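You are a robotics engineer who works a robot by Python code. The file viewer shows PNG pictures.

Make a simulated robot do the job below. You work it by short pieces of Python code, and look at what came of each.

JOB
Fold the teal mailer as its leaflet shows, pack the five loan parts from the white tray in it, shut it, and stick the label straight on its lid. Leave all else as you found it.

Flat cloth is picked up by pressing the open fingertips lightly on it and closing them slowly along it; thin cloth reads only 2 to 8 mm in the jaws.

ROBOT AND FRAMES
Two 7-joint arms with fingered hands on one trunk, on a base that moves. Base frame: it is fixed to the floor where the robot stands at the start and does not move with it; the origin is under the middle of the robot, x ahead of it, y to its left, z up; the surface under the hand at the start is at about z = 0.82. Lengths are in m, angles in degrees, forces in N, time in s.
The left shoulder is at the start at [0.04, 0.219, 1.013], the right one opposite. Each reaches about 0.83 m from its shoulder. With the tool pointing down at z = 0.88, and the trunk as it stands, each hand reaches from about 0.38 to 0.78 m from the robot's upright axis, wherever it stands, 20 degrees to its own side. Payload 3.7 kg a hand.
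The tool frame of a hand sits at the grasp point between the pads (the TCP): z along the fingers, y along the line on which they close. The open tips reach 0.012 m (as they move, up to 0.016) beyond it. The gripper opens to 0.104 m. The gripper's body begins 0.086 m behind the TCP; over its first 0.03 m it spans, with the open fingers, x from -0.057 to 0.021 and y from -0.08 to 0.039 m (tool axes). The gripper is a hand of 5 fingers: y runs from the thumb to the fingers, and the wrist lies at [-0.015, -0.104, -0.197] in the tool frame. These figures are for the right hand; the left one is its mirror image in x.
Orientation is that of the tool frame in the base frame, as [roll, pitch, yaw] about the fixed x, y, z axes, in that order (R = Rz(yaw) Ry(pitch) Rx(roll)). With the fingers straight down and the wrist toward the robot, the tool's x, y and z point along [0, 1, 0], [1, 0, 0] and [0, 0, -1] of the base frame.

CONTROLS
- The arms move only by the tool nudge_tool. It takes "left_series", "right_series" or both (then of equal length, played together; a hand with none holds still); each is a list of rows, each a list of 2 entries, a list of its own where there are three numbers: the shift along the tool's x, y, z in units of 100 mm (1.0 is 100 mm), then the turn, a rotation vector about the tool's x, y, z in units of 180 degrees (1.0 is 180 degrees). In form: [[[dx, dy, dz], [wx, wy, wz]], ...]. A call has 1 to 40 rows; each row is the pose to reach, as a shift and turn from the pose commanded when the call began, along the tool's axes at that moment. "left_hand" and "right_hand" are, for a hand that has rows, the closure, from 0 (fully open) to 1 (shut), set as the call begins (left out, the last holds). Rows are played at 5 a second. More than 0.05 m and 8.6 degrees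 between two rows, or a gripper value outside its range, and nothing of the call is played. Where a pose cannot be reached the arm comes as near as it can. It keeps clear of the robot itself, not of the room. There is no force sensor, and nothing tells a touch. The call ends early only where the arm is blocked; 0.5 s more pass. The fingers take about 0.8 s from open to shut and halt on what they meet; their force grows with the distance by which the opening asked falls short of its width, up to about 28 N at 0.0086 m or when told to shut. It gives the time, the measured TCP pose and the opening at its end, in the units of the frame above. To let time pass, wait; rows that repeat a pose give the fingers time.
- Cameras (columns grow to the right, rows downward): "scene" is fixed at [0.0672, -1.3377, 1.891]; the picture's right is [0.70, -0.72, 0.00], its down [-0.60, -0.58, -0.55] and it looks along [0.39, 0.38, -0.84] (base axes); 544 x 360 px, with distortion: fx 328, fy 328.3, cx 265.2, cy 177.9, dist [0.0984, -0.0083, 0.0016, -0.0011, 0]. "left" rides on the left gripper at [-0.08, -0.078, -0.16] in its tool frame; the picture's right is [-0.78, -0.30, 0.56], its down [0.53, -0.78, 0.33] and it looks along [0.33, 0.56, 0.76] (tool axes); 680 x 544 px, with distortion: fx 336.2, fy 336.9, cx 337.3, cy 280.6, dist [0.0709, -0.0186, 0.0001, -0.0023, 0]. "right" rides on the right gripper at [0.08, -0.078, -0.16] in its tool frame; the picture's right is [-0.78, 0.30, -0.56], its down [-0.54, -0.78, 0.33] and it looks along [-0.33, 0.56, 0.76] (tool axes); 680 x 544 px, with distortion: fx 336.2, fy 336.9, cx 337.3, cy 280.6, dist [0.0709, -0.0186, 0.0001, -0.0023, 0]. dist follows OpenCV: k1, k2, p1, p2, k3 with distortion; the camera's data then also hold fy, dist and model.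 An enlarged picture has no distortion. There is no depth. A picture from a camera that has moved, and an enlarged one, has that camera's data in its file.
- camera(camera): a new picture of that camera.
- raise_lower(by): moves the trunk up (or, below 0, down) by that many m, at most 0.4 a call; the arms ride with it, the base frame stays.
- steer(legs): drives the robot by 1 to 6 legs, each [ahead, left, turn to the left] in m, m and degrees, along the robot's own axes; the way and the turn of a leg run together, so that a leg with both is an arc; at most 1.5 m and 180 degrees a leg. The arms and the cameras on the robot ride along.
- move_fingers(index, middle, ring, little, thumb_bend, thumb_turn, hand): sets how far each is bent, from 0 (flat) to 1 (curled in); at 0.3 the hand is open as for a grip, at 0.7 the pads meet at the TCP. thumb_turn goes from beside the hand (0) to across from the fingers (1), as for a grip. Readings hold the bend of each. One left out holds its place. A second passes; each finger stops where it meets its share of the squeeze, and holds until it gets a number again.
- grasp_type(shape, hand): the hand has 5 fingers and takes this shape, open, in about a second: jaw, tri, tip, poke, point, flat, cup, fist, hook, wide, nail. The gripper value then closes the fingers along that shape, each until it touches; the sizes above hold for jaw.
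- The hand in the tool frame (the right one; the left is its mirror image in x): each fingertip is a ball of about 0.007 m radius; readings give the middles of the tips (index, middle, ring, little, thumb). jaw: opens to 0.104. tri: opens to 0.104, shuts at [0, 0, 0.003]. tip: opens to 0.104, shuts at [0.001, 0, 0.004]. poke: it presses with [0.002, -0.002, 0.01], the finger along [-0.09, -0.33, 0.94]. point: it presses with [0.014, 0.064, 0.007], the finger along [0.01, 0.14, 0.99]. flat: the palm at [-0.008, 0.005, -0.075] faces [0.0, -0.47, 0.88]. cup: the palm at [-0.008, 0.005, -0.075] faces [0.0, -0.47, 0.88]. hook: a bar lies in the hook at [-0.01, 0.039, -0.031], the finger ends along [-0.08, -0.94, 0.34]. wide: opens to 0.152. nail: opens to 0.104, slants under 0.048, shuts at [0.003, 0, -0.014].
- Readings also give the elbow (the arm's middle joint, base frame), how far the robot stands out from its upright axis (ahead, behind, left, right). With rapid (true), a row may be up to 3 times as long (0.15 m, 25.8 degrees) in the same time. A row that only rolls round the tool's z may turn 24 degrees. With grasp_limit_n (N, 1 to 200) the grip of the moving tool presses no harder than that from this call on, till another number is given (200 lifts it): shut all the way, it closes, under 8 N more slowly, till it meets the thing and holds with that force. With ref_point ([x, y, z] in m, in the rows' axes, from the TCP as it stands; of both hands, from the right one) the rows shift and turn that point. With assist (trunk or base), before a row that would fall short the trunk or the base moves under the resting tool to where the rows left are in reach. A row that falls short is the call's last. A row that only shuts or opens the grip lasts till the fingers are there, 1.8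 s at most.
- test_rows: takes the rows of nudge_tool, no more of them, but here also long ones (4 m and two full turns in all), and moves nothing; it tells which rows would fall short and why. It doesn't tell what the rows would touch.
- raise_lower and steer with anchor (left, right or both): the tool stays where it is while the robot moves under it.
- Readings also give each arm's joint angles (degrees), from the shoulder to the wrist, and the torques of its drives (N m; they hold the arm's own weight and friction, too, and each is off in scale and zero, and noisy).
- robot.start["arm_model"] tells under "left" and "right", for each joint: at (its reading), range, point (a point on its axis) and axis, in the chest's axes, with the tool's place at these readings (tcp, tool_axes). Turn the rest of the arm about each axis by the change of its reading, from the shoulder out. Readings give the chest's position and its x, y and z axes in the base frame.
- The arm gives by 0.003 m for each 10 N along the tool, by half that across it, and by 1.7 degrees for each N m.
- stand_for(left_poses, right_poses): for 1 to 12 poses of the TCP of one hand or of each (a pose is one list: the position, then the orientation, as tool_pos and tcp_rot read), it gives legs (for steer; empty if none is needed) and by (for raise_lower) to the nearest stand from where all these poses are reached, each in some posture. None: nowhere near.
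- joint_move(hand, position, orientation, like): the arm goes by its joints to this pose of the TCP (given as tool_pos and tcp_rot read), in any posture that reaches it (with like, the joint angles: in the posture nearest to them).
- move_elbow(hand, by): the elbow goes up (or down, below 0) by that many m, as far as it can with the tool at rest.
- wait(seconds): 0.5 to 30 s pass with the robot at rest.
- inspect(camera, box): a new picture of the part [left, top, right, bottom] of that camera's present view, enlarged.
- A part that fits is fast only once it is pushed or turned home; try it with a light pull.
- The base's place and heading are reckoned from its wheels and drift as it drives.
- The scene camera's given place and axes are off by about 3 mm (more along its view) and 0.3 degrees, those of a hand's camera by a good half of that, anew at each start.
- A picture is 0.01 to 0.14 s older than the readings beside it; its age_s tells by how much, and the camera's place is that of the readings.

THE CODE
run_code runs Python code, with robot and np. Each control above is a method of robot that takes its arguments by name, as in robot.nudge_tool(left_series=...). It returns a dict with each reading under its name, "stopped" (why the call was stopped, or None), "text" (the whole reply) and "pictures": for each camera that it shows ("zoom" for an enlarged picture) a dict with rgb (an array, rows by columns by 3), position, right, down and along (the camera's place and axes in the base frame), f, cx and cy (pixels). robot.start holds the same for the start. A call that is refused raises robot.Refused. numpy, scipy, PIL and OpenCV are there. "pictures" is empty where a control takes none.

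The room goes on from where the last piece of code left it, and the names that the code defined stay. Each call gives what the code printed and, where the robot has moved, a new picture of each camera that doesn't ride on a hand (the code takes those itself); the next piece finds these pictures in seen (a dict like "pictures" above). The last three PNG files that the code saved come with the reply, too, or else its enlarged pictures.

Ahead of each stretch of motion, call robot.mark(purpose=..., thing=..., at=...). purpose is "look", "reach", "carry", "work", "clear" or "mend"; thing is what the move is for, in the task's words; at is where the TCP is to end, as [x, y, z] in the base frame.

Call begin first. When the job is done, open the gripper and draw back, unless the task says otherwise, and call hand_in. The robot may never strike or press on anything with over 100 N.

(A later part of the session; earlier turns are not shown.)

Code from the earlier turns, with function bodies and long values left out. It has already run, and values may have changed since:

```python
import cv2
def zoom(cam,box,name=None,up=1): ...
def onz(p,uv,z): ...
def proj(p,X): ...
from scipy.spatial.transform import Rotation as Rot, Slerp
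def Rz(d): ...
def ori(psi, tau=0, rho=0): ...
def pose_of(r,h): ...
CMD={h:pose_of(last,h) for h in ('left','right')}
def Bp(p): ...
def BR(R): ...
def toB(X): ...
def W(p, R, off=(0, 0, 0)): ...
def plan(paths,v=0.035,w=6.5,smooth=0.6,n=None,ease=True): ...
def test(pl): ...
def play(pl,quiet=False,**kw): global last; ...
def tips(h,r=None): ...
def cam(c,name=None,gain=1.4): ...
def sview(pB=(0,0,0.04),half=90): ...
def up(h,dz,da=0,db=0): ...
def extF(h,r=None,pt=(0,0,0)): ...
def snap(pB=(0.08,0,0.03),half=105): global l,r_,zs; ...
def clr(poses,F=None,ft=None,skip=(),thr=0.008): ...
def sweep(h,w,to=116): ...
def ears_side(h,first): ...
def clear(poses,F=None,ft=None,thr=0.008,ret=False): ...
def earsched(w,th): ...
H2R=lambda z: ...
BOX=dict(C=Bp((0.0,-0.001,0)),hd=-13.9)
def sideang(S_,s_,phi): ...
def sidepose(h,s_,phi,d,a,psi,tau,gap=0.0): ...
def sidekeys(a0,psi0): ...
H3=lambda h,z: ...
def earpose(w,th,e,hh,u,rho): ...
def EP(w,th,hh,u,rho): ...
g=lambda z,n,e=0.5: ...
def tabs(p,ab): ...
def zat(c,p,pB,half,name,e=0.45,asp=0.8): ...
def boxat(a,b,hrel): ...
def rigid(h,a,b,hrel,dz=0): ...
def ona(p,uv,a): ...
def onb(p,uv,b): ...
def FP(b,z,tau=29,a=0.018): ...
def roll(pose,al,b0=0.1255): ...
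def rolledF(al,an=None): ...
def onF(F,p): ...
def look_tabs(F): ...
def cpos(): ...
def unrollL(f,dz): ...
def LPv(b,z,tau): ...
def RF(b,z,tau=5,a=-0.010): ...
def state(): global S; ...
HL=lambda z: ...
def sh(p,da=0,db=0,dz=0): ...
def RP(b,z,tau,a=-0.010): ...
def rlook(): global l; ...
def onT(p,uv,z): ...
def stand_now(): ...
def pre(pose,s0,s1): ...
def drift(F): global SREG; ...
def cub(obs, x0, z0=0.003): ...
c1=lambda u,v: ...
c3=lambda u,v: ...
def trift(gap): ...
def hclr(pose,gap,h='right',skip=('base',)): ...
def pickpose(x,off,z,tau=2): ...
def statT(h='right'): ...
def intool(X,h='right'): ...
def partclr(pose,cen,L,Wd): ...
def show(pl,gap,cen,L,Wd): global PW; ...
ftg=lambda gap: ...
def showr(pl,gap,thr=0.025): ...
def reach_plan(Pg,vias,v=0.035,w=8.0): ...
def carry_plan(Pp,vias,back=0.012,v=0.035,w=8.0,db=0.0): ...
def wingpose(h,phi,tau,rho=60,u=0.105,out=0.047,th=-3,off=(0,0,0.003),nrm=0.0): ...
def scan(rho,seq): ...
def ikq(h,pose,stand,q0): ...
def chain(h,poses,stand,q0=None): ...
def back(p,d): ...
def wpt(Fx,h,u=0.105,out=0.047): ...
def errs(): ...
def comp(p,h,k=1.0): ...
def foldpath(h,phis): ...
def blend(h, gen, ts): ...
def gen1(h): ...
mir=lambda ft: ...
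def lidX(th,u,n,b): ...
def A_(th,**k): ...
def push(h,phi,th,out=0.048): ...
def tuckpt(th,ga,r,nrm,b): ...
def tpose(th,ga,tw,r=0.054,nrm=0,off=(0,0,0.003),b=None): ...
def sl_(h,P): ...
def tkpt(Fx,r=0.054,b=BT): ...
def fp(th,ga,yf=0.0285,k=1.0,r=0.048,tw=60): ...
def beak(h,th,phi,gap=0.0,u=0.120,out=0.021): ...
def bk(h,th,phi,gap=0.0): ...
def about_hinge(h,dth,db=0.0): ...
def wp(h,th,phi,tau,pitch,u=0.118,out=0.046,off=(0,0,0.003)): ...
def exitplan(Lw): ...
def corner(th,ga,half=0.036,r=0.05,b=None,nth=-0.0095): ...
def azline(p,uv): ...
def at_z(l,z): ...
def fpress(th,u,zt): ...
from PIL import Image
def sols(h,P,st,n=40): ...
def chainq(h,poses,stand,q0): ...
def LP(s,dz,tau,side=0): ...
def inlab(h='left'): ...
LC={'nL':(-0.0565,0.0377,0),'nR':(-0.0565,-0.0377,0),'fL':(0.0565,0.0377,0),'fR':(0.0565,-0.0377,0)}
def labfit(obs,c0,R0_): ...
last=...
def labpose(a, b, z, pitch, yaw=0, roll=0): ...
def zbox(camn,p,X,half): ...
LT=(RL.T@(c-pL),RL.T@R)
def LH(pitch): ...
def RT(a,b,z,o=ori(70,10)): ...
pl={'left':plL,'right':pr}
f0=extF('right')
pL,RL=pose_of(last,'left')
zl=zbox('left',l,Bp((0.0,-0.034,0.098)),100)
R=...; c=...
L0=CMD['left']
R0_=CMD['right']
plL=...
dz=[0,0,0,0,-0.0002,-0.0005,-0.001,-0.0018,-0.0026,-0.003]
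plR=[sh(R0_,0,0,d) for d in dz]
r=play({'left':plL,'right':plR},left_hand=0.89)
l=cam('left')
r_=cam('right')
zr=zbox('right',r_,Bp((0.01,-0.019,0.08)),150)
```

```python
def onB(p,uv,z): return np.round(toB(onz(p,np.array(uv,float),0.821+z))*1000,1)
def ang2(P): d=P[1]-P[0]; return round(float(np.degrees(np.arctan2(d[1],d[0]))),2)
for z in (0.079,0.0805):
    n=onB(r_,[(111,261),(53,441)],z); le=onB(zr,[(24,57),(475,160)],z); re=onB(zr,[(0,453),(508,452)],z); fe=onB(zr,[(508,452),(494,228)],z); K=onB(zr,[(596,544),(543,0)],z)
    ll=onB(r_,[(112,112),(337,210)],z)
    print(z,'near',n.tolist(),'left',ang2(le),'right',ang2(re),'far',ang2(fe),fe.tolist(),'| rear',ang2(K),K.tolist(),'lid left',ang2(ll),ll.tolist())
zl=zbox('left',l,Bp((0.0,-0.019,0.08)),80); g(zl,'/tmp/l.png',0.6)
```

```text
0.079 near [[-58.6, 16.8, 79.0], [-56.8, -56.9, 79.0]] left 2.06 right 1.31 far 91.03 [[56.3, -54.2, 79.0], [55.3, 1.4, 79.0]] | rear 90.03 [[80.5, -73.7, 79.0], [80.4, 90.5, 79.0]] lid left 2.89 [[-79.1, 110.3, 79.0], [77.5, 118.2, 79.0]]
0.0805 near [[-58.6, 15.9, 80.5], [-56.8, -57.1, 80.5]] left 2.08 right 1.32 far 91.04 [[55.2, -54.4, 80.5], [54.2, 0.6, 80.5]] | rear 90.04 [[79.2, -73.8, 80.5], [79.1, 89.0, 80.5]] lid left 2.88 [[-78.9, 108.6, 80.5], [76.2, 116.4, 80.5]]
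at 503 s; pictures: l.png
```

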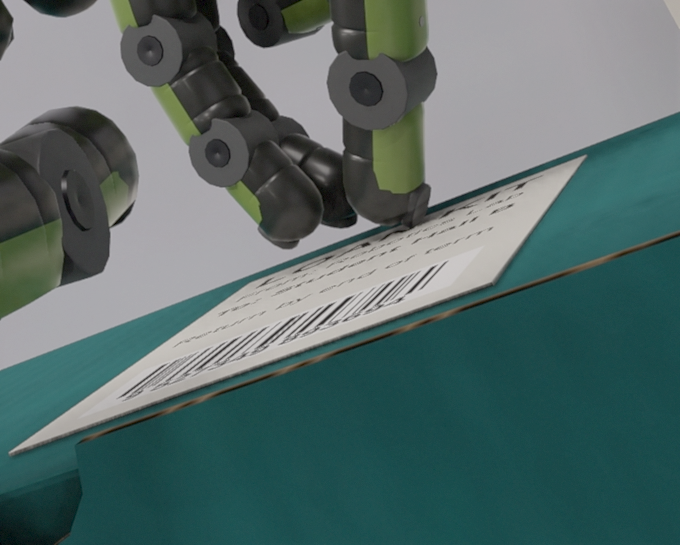

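```python
E=errs(); E['left']=np.array([0.0,0.0005,-0.001])
zlid=lambda a: 0.0814-(0.079-a)*0.0305
def DB(a,b,dz): return comp(W((a,b,zlid(a)+0.0112+dz),ori(0,2)),'left')
RE=W((0.075,-0.20,0.185),ori(70,10))
Rm=Rot.from_matrix([CMD['left'][1],BR(ori(0,2))]).mean(weights=[0.6,0.4]).as_matrix()
pl=plan({'left':[(Bp((-0.06,-0.019,0.13)),Rm),DB(0,-0.0193,0.016)],'right':[up('right',0.03),RE]},v=0.03,w=7.5,smooth=0.5)
print(len(pl['left']),test(pl)[:60])
ft={'left':np.array(trift(0.043))*[-1,1,1],'right':np.array(trift(0.06))}
for a,b in zip(pl['left'],pl['right']): print(np.round(toB(a[0])*1000),np.round(toB(b[0])*1000),clr({'left':a,'right':b},ft=ft,thr=0.015))
st=stand_now(); chainq('left',pl['left'][::3]+[DB(a,b,0) for a,b in [(-0.016,-0.04),(-0.016,0.002),(0.016,0.002),(0.016,-0.04)]],st,last['left_joint angles'])
```

```text
11 every row is in reach
left fingertips at the last pose, as n
[-76. -19. 125.] [ 55. -14. 107.] l.thumb/F:8 l.thumb/lid:13 l.thumb/tuck:13 r.thumb/lid:12
[-71. -19. 126.] [ 56. -21. 124.] l.thumb/F:12
[-66. -19. 128.] [ 58. -40. 134.] 
[-61. -19. 129.] [ 60. -61. 141.] 
[-53. -19. 127.] [ 62. -83. 148.] 
[-43. -19. 124.] [  65. -104.  154.] 
[-34. -19. 120.] [  67. -126.  161.] 
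[-24. -19. 116.] [  69. -147.  168.] 
[-14. -20. 113.] [  72. -169.  175.] 
[ -4. -20. 109.] [  74. -190.  182.] 
[  0. -20. 107.] [  75. -200.  185.] 
   [-76 -19 125] m28 [ 11  20 -54 116 -79 -57  88] [-0.33 -0.17  0.03]
   [-61 -19 129] m19 [ 16  14 -45 125 -39 -65  52] [-0.3  -0.2   0.03]
   [-34 -19 120] m25 [ 33  13 -43 118 -10 -85  43] [-0.22 -0.21  0.08]
   [ -4 -20 109] m35 [ 78  26 -81 100  41 -80  70] [-0.11 -0.14  0.27]
   [-16 -40  91] m36 [ 81  23 -87  98  44 -78  74] [-0.1  -0.16  0.28]
   [-16   2  91] m38 [ 79  29 -85 101  45 -77  70] [-0.12 -0.12  0.28]
   [16  2 92] m40 [ 78  26 -82  93  45 -75  65] [-0.11 -0.14  0.27]
   [ 16 -40  92] m38 [ 80  20 -84  90  45 -76  68] [-0.1  -0.17  0.28]
at 503 s; pictures: scene
```

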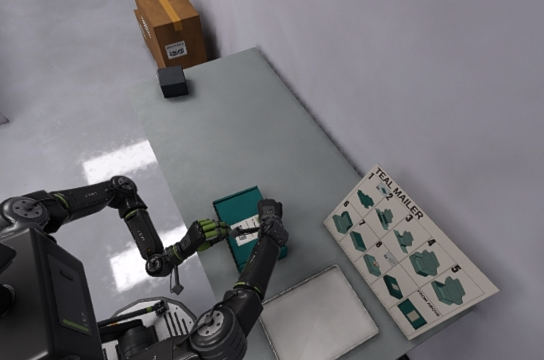

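```python
pl=plan({'left':[(Bp((-0.062,-0.019,0.14)),Rm),DB(-0.002,-0.0193,0.016)],'right':[up('right',0.03),RE]},v=0.03,w=7.5,smooth=0.5)
pl['left']+=[DB(-0.002,-0.0193,d) for d in (0.007,0.001,-0.003,-0.0045)]; pl['right']+=[pl['right'][-1]]*4
robot.mark(purpose='work',thing='label',at=list(map(float,pl['left'][-1][0])))
r=play(pl,left_hand=0.60); print(np.round(tips('left')*1000,1)[[0,1,4]],extF('left'),r['left_fingertips'])
l=cam('left'); r_=cam('right'); g(r_,'/tmp/r.png',0.7); g(l,'/tmp/l.png',0.7)
```

```text
t=506.6 
  l B [ -2.  -19.1  90.6] err [-0.2  0.7  4. ] 0.4deg gap 0.0429 q [ 64  21 -64  96  33 -86  57] elb z 1.024
  r B [  73.4 -194.7  182.6] err [-1.6  5.3 -2.4] 1.0deg gap 0.0016 q [ 109   33 -122   65  -26   48  121] elb z 1.2331
[[ 26.4 -28.3  87.4]
 [ 26.  -10.6  87.2]
 [-31.4 -17.   87.1]] [  1.7  -2.  -11.9] [[-0.0091, 0.0283, 0.0043], [0.0086, 0.0279, 0.0043], [0.0251, -0.0072, -0.0554], [0.0373, -0.008, -0.061], [0.002, -0.0295, 0.0025]]
at 507 s; pictures: scene, r.png, l.png
```

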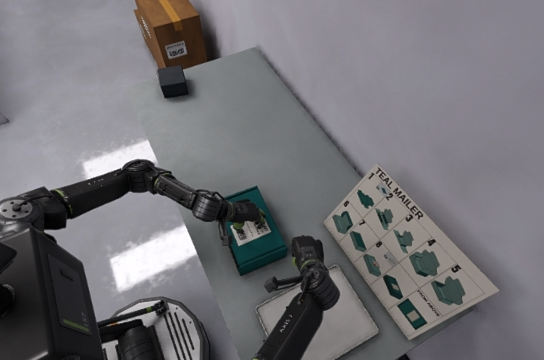

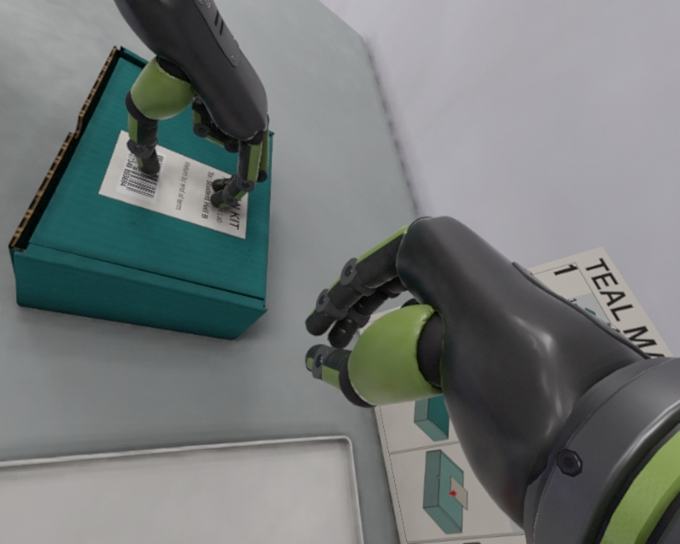

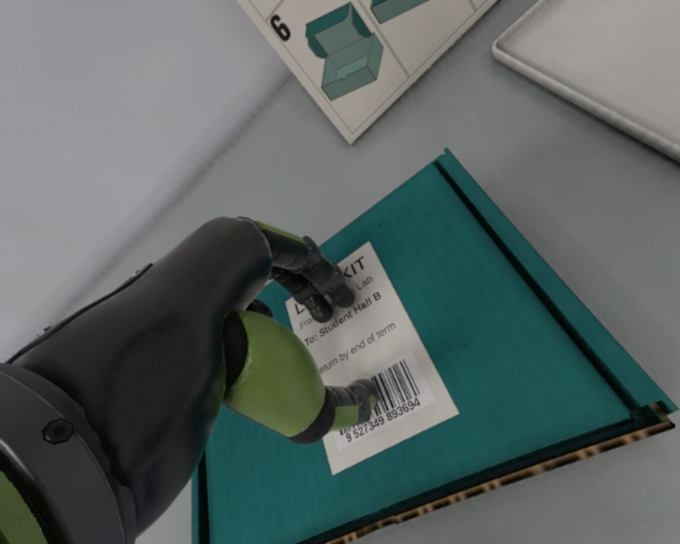

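```python
rowsL=[]; pa,pb=-0.002,-0.0193
for a,b in [(-0.016,-0.040),(0.016,-0.040),(0.016,0.002),(-0.016,0.002)]:
    rowsL+=[DB(pa,pb,0.007),DB((pa+3*a)/4,(pb+3*b)/4,0.009),DB(a,b,0.003),DB(a,b,-0.003),DB(a,b,-0.0045),DB(a,b,-0.0045)]; pa,pb=a,b
rowsL+=[DB(pa,pb,0.006),DB(pa,pb,0.025)]
END=W((-0.035,0.10,0.185),ori(0,5))
CMD0=CMD['left']; CMD['left']=rowsL[-1]; tail=plan({'left':[END]},v=0.035)['left']; CMD['left']=CMD0
print(len(rowsL),len(tail),test({'left':rowsL+tail})[:60])
robot.mark(purpose='work',thing='label',at=list(map(float,rowsL[-3][0])))
r=play({'left':rowsL[:-2]}); print(np.round(tips('left')*1000,1)[[0,1,4]],extF('left'))
l=cam('left'); r_=cam('right'); g(l,'/tmp/l.png',0.7)
zr=zbox('right',r_,Bp((0,0,0.06)),150); g(zr,'/tmp/r.png',0.7)
```

```text
26 5 every row is in reach
left fingertips at the last pose, as n
t=511.5 
  l B [-15.1   1.3  89.5] err [ 0.8 -0.2  3.3] 0.4deg gap 0.0424 q [ 62  25 -62 102  34 -87  57] elb z 1.0206
  r B [  73.5 -195.2  182.6] err [-1.5  4.8 -2.4] 1.0deg gap 0.0016 q [ 109   33 -122   65  -26   48  120] elb z 1.2331
[[ 13.4  -7.9  86.3]
 [ 13.4   8.6  87. ]
 [-44.    1.1  85.4]] [ 1.  -0.3 -9. ]
at 512 s; pictures: scene, l.png, r.png
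```

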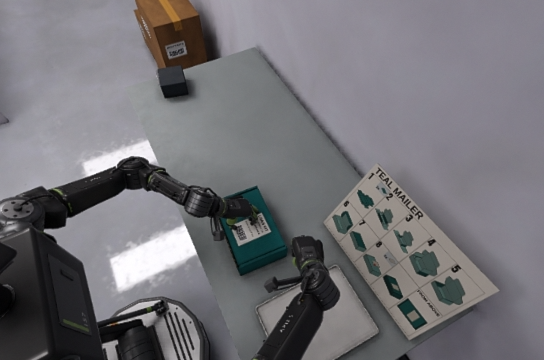

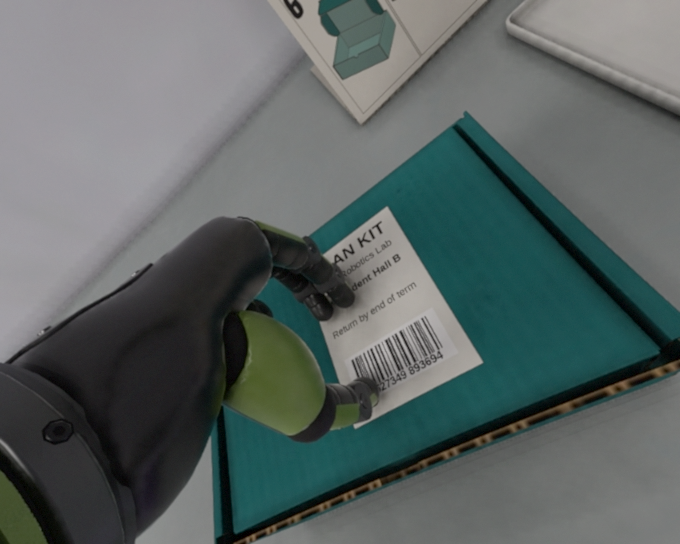

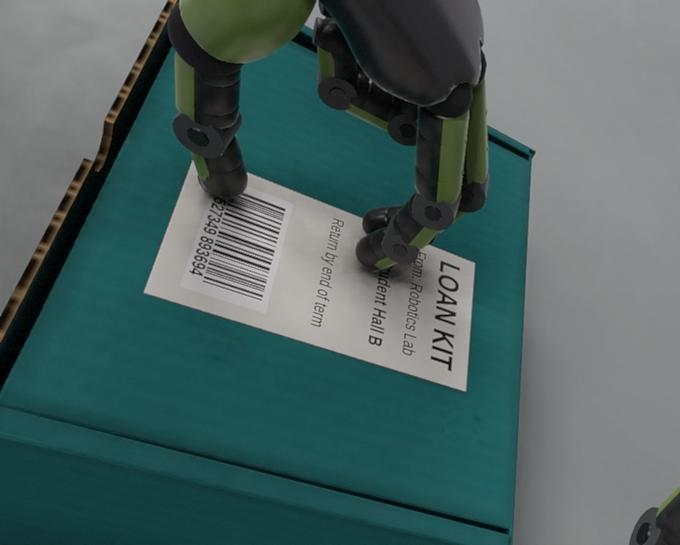

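```python
END=W((-0.03,0.17,0.20),ori(0,5)); REND=W((0.075,-0.23,0.21),ori(70,10))
robot.mark(purpose='clear',thing='mailer with label',at=list(map(float,END[0])))
r=play({'left':[DB(pa,pb,0.006),DB(pa,pb,0.03)]},quiet=True)
pl=plan({'left':[up('left',0.04,0,0.04),END],'right':[REND]},v=0.035); print(test(pl)[:40])
r=play(pl,left_hand=0.0,right_hand=0.0)
S=snap((0,0,0.06),55); g(S[0],'/tmp/l.png',0.7); g(S[1],'/tmp/r.png',0.7); g(S[2],'/tmp/s.png',0.7)
```

```text
every row is in reach
left fingertips at
t=514.9 
  l B [-29.  171.3 197.8] err [ 1.   1.3 -2.2] 0.4deg gap 0.0974 q [ 66  49 -47 108  53 -86  40] elb z 1.0759
  r B [  74.6 -226.1  207.2] err [-0.4  3.9 -2.8] 1.0deg gap 0.0976 q [ 112   36 -122   63  -26   53  120] elb z 1.2402
at 517 s; pictures: scene, l.png, r.png, s.png
```

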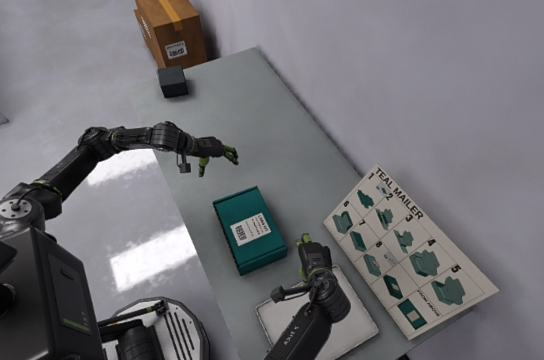

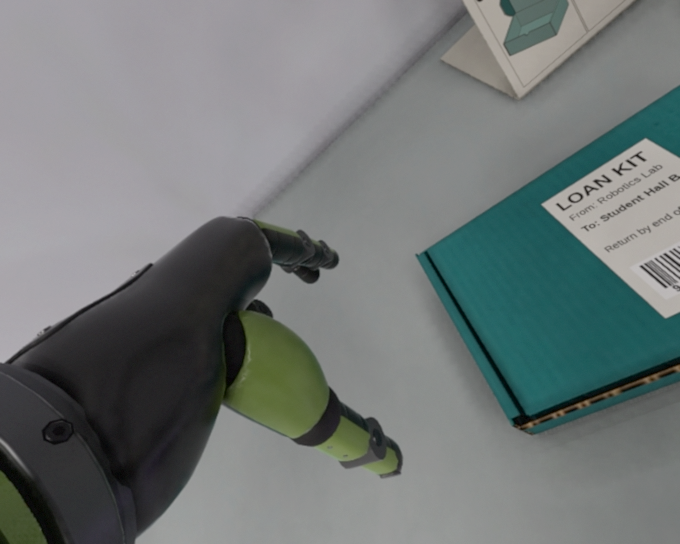

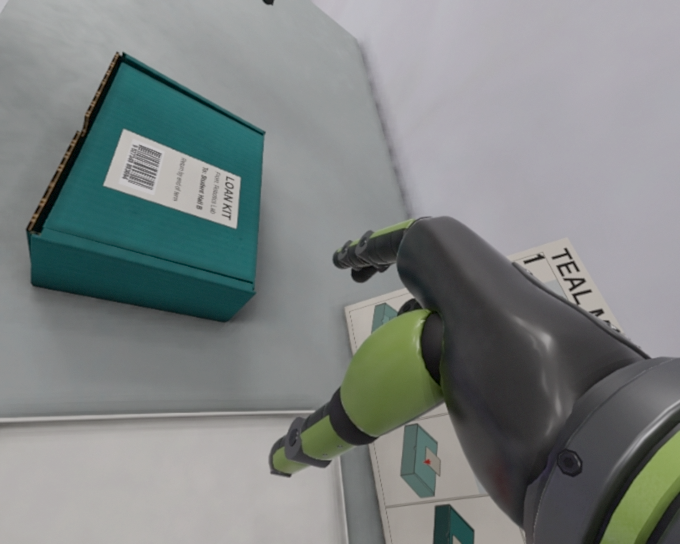

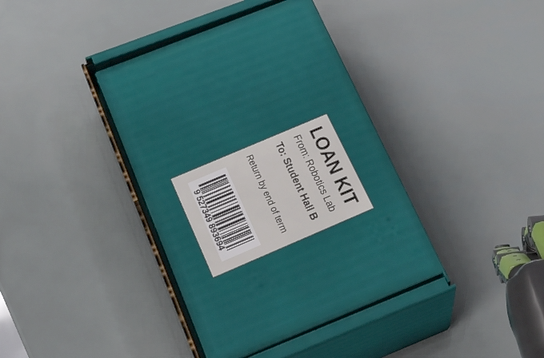

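```python
zf=sview((0,0,0.075),66); g(zf,'/tmp/s.png',0.7)
zr=zoom('right',[10,40,330,330]); g(zr,'/tmp/r.png',0.7)
sc_=cam('scene'); a0=robot.start['pictures']['scene']['rgb']
Image.fromarray(np.vstack([a0,sc_['rgb']]).astype('uint8')).resize((816,1080)).save('/tmp/c.png')
def labcorners(p):
    im=np.asarray(p['rgb']).astype(int); gx=(im[...,0]>1.0*np.percentile(im[...,0],99)*0.75)&(im[...,0]>im[...,2]+2)
    m=cv2.morphologyEx(gx.astype('uint8'),cv2.MORPH_CLOSE,np.ones((9,9),'uint8'))
    n,lab=cv2.connectedComponents(m); u,v=proj(p,Bp((0.0,-0.019,0.079)))[0]; k=lab[int(v),int(u)]
    cs=max(cv2.findContours((lab==k).astype('uint8'),cv2.RETR_EXTERNAL,cv2.CHAIN_APPROX_NONE)[0],key=len)
    return cv2.approxPolyDP(cv2.convexHull(cs),6,True).reshape(-1,2)
print(labcorners(zf),labcorners(zr))
```

```text
[[543   0]
 [543 357]
 [  0 357]
 [  0   0]] [[249 170]
 [458 253]
 [452 348]
 [212 272]]
at 520 s; pictures: s.png, r.png, c.png
```

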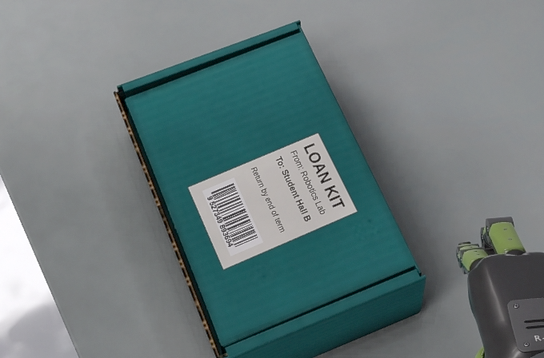

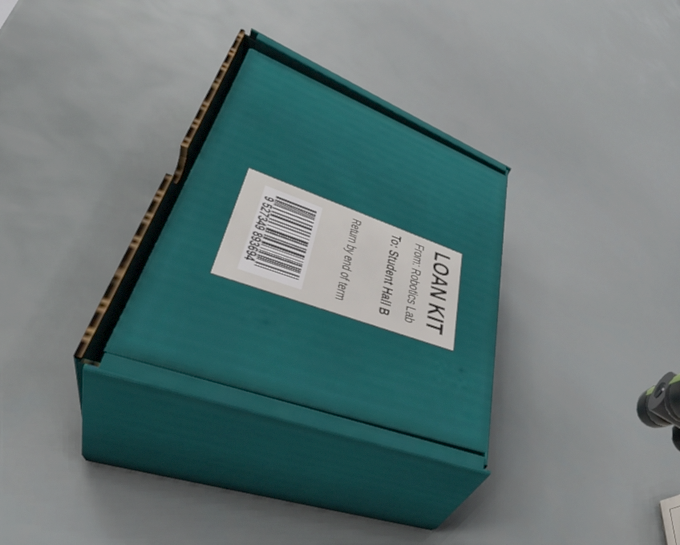

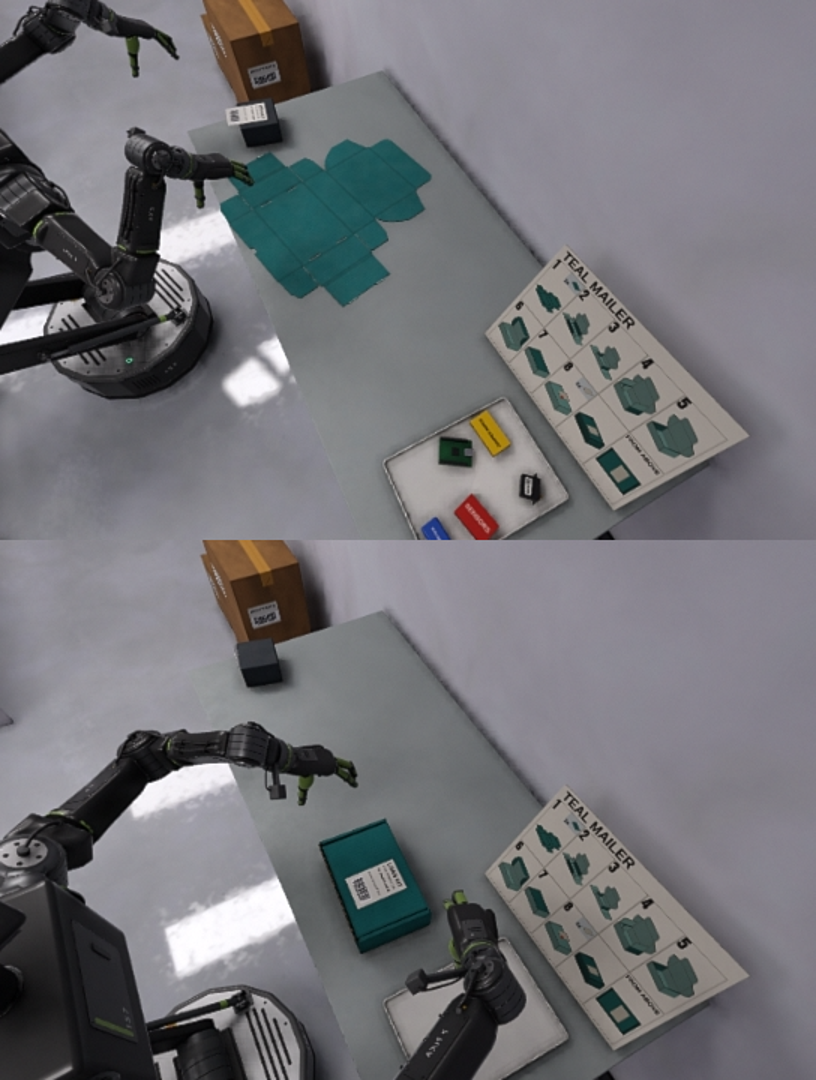

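```python
for lid,lab in [([(249,48),(505,175),(487,455),(103,351)],[(248,168),(461,253),(453,350),(210,273)]),([(127,97),(300,31),(414,268),(222,347)],[(188,186),(318,133),(357,211),(223,270)])]:
    H=cv2.getPerspectiveTransform(np.float32(lid),np.float32([(-78,114),(78,114),(78,-114),(-78,-114)]))
    q=cv2.perspectiveTransform(np.float32([lab]),H)[0]
    print(np.round(q,1).tolist(),'centre',np.round(q.mean(0),1),'angles',ang2(q[[0,1]]),ang2(q[[3,2]]),ang2(q[[2,1]])-90,ang2(q[[3,0]])-90)
print(last['left_finger_gap'],last['right_finger_gap'])
```

```text
[[-57.29999923706055, 17.700000762939453], [54.099998474121094, 20.799999237060547], [55.5, -54.400001525878906], [-55.70000076293945, -58.099998474121094]] centre [ -0.9 -18.5] angles 1.62 1.9 1.0999999999999943 1.2000000000000028
[[-57.900001525878906, 18.0], [55.0, 19.5], [56.900001525878906, -54.70000076293945], [-56.5, -58.5]] centre [ -0.6 -18.9] angles 0.79 1.9 1.4599999999999937 1.0600000000000023
0.0974 0.0976
at 520 s; pictures: none, as the robot has not moved
```

Request:
hand_in()

```text
Handed in.
```

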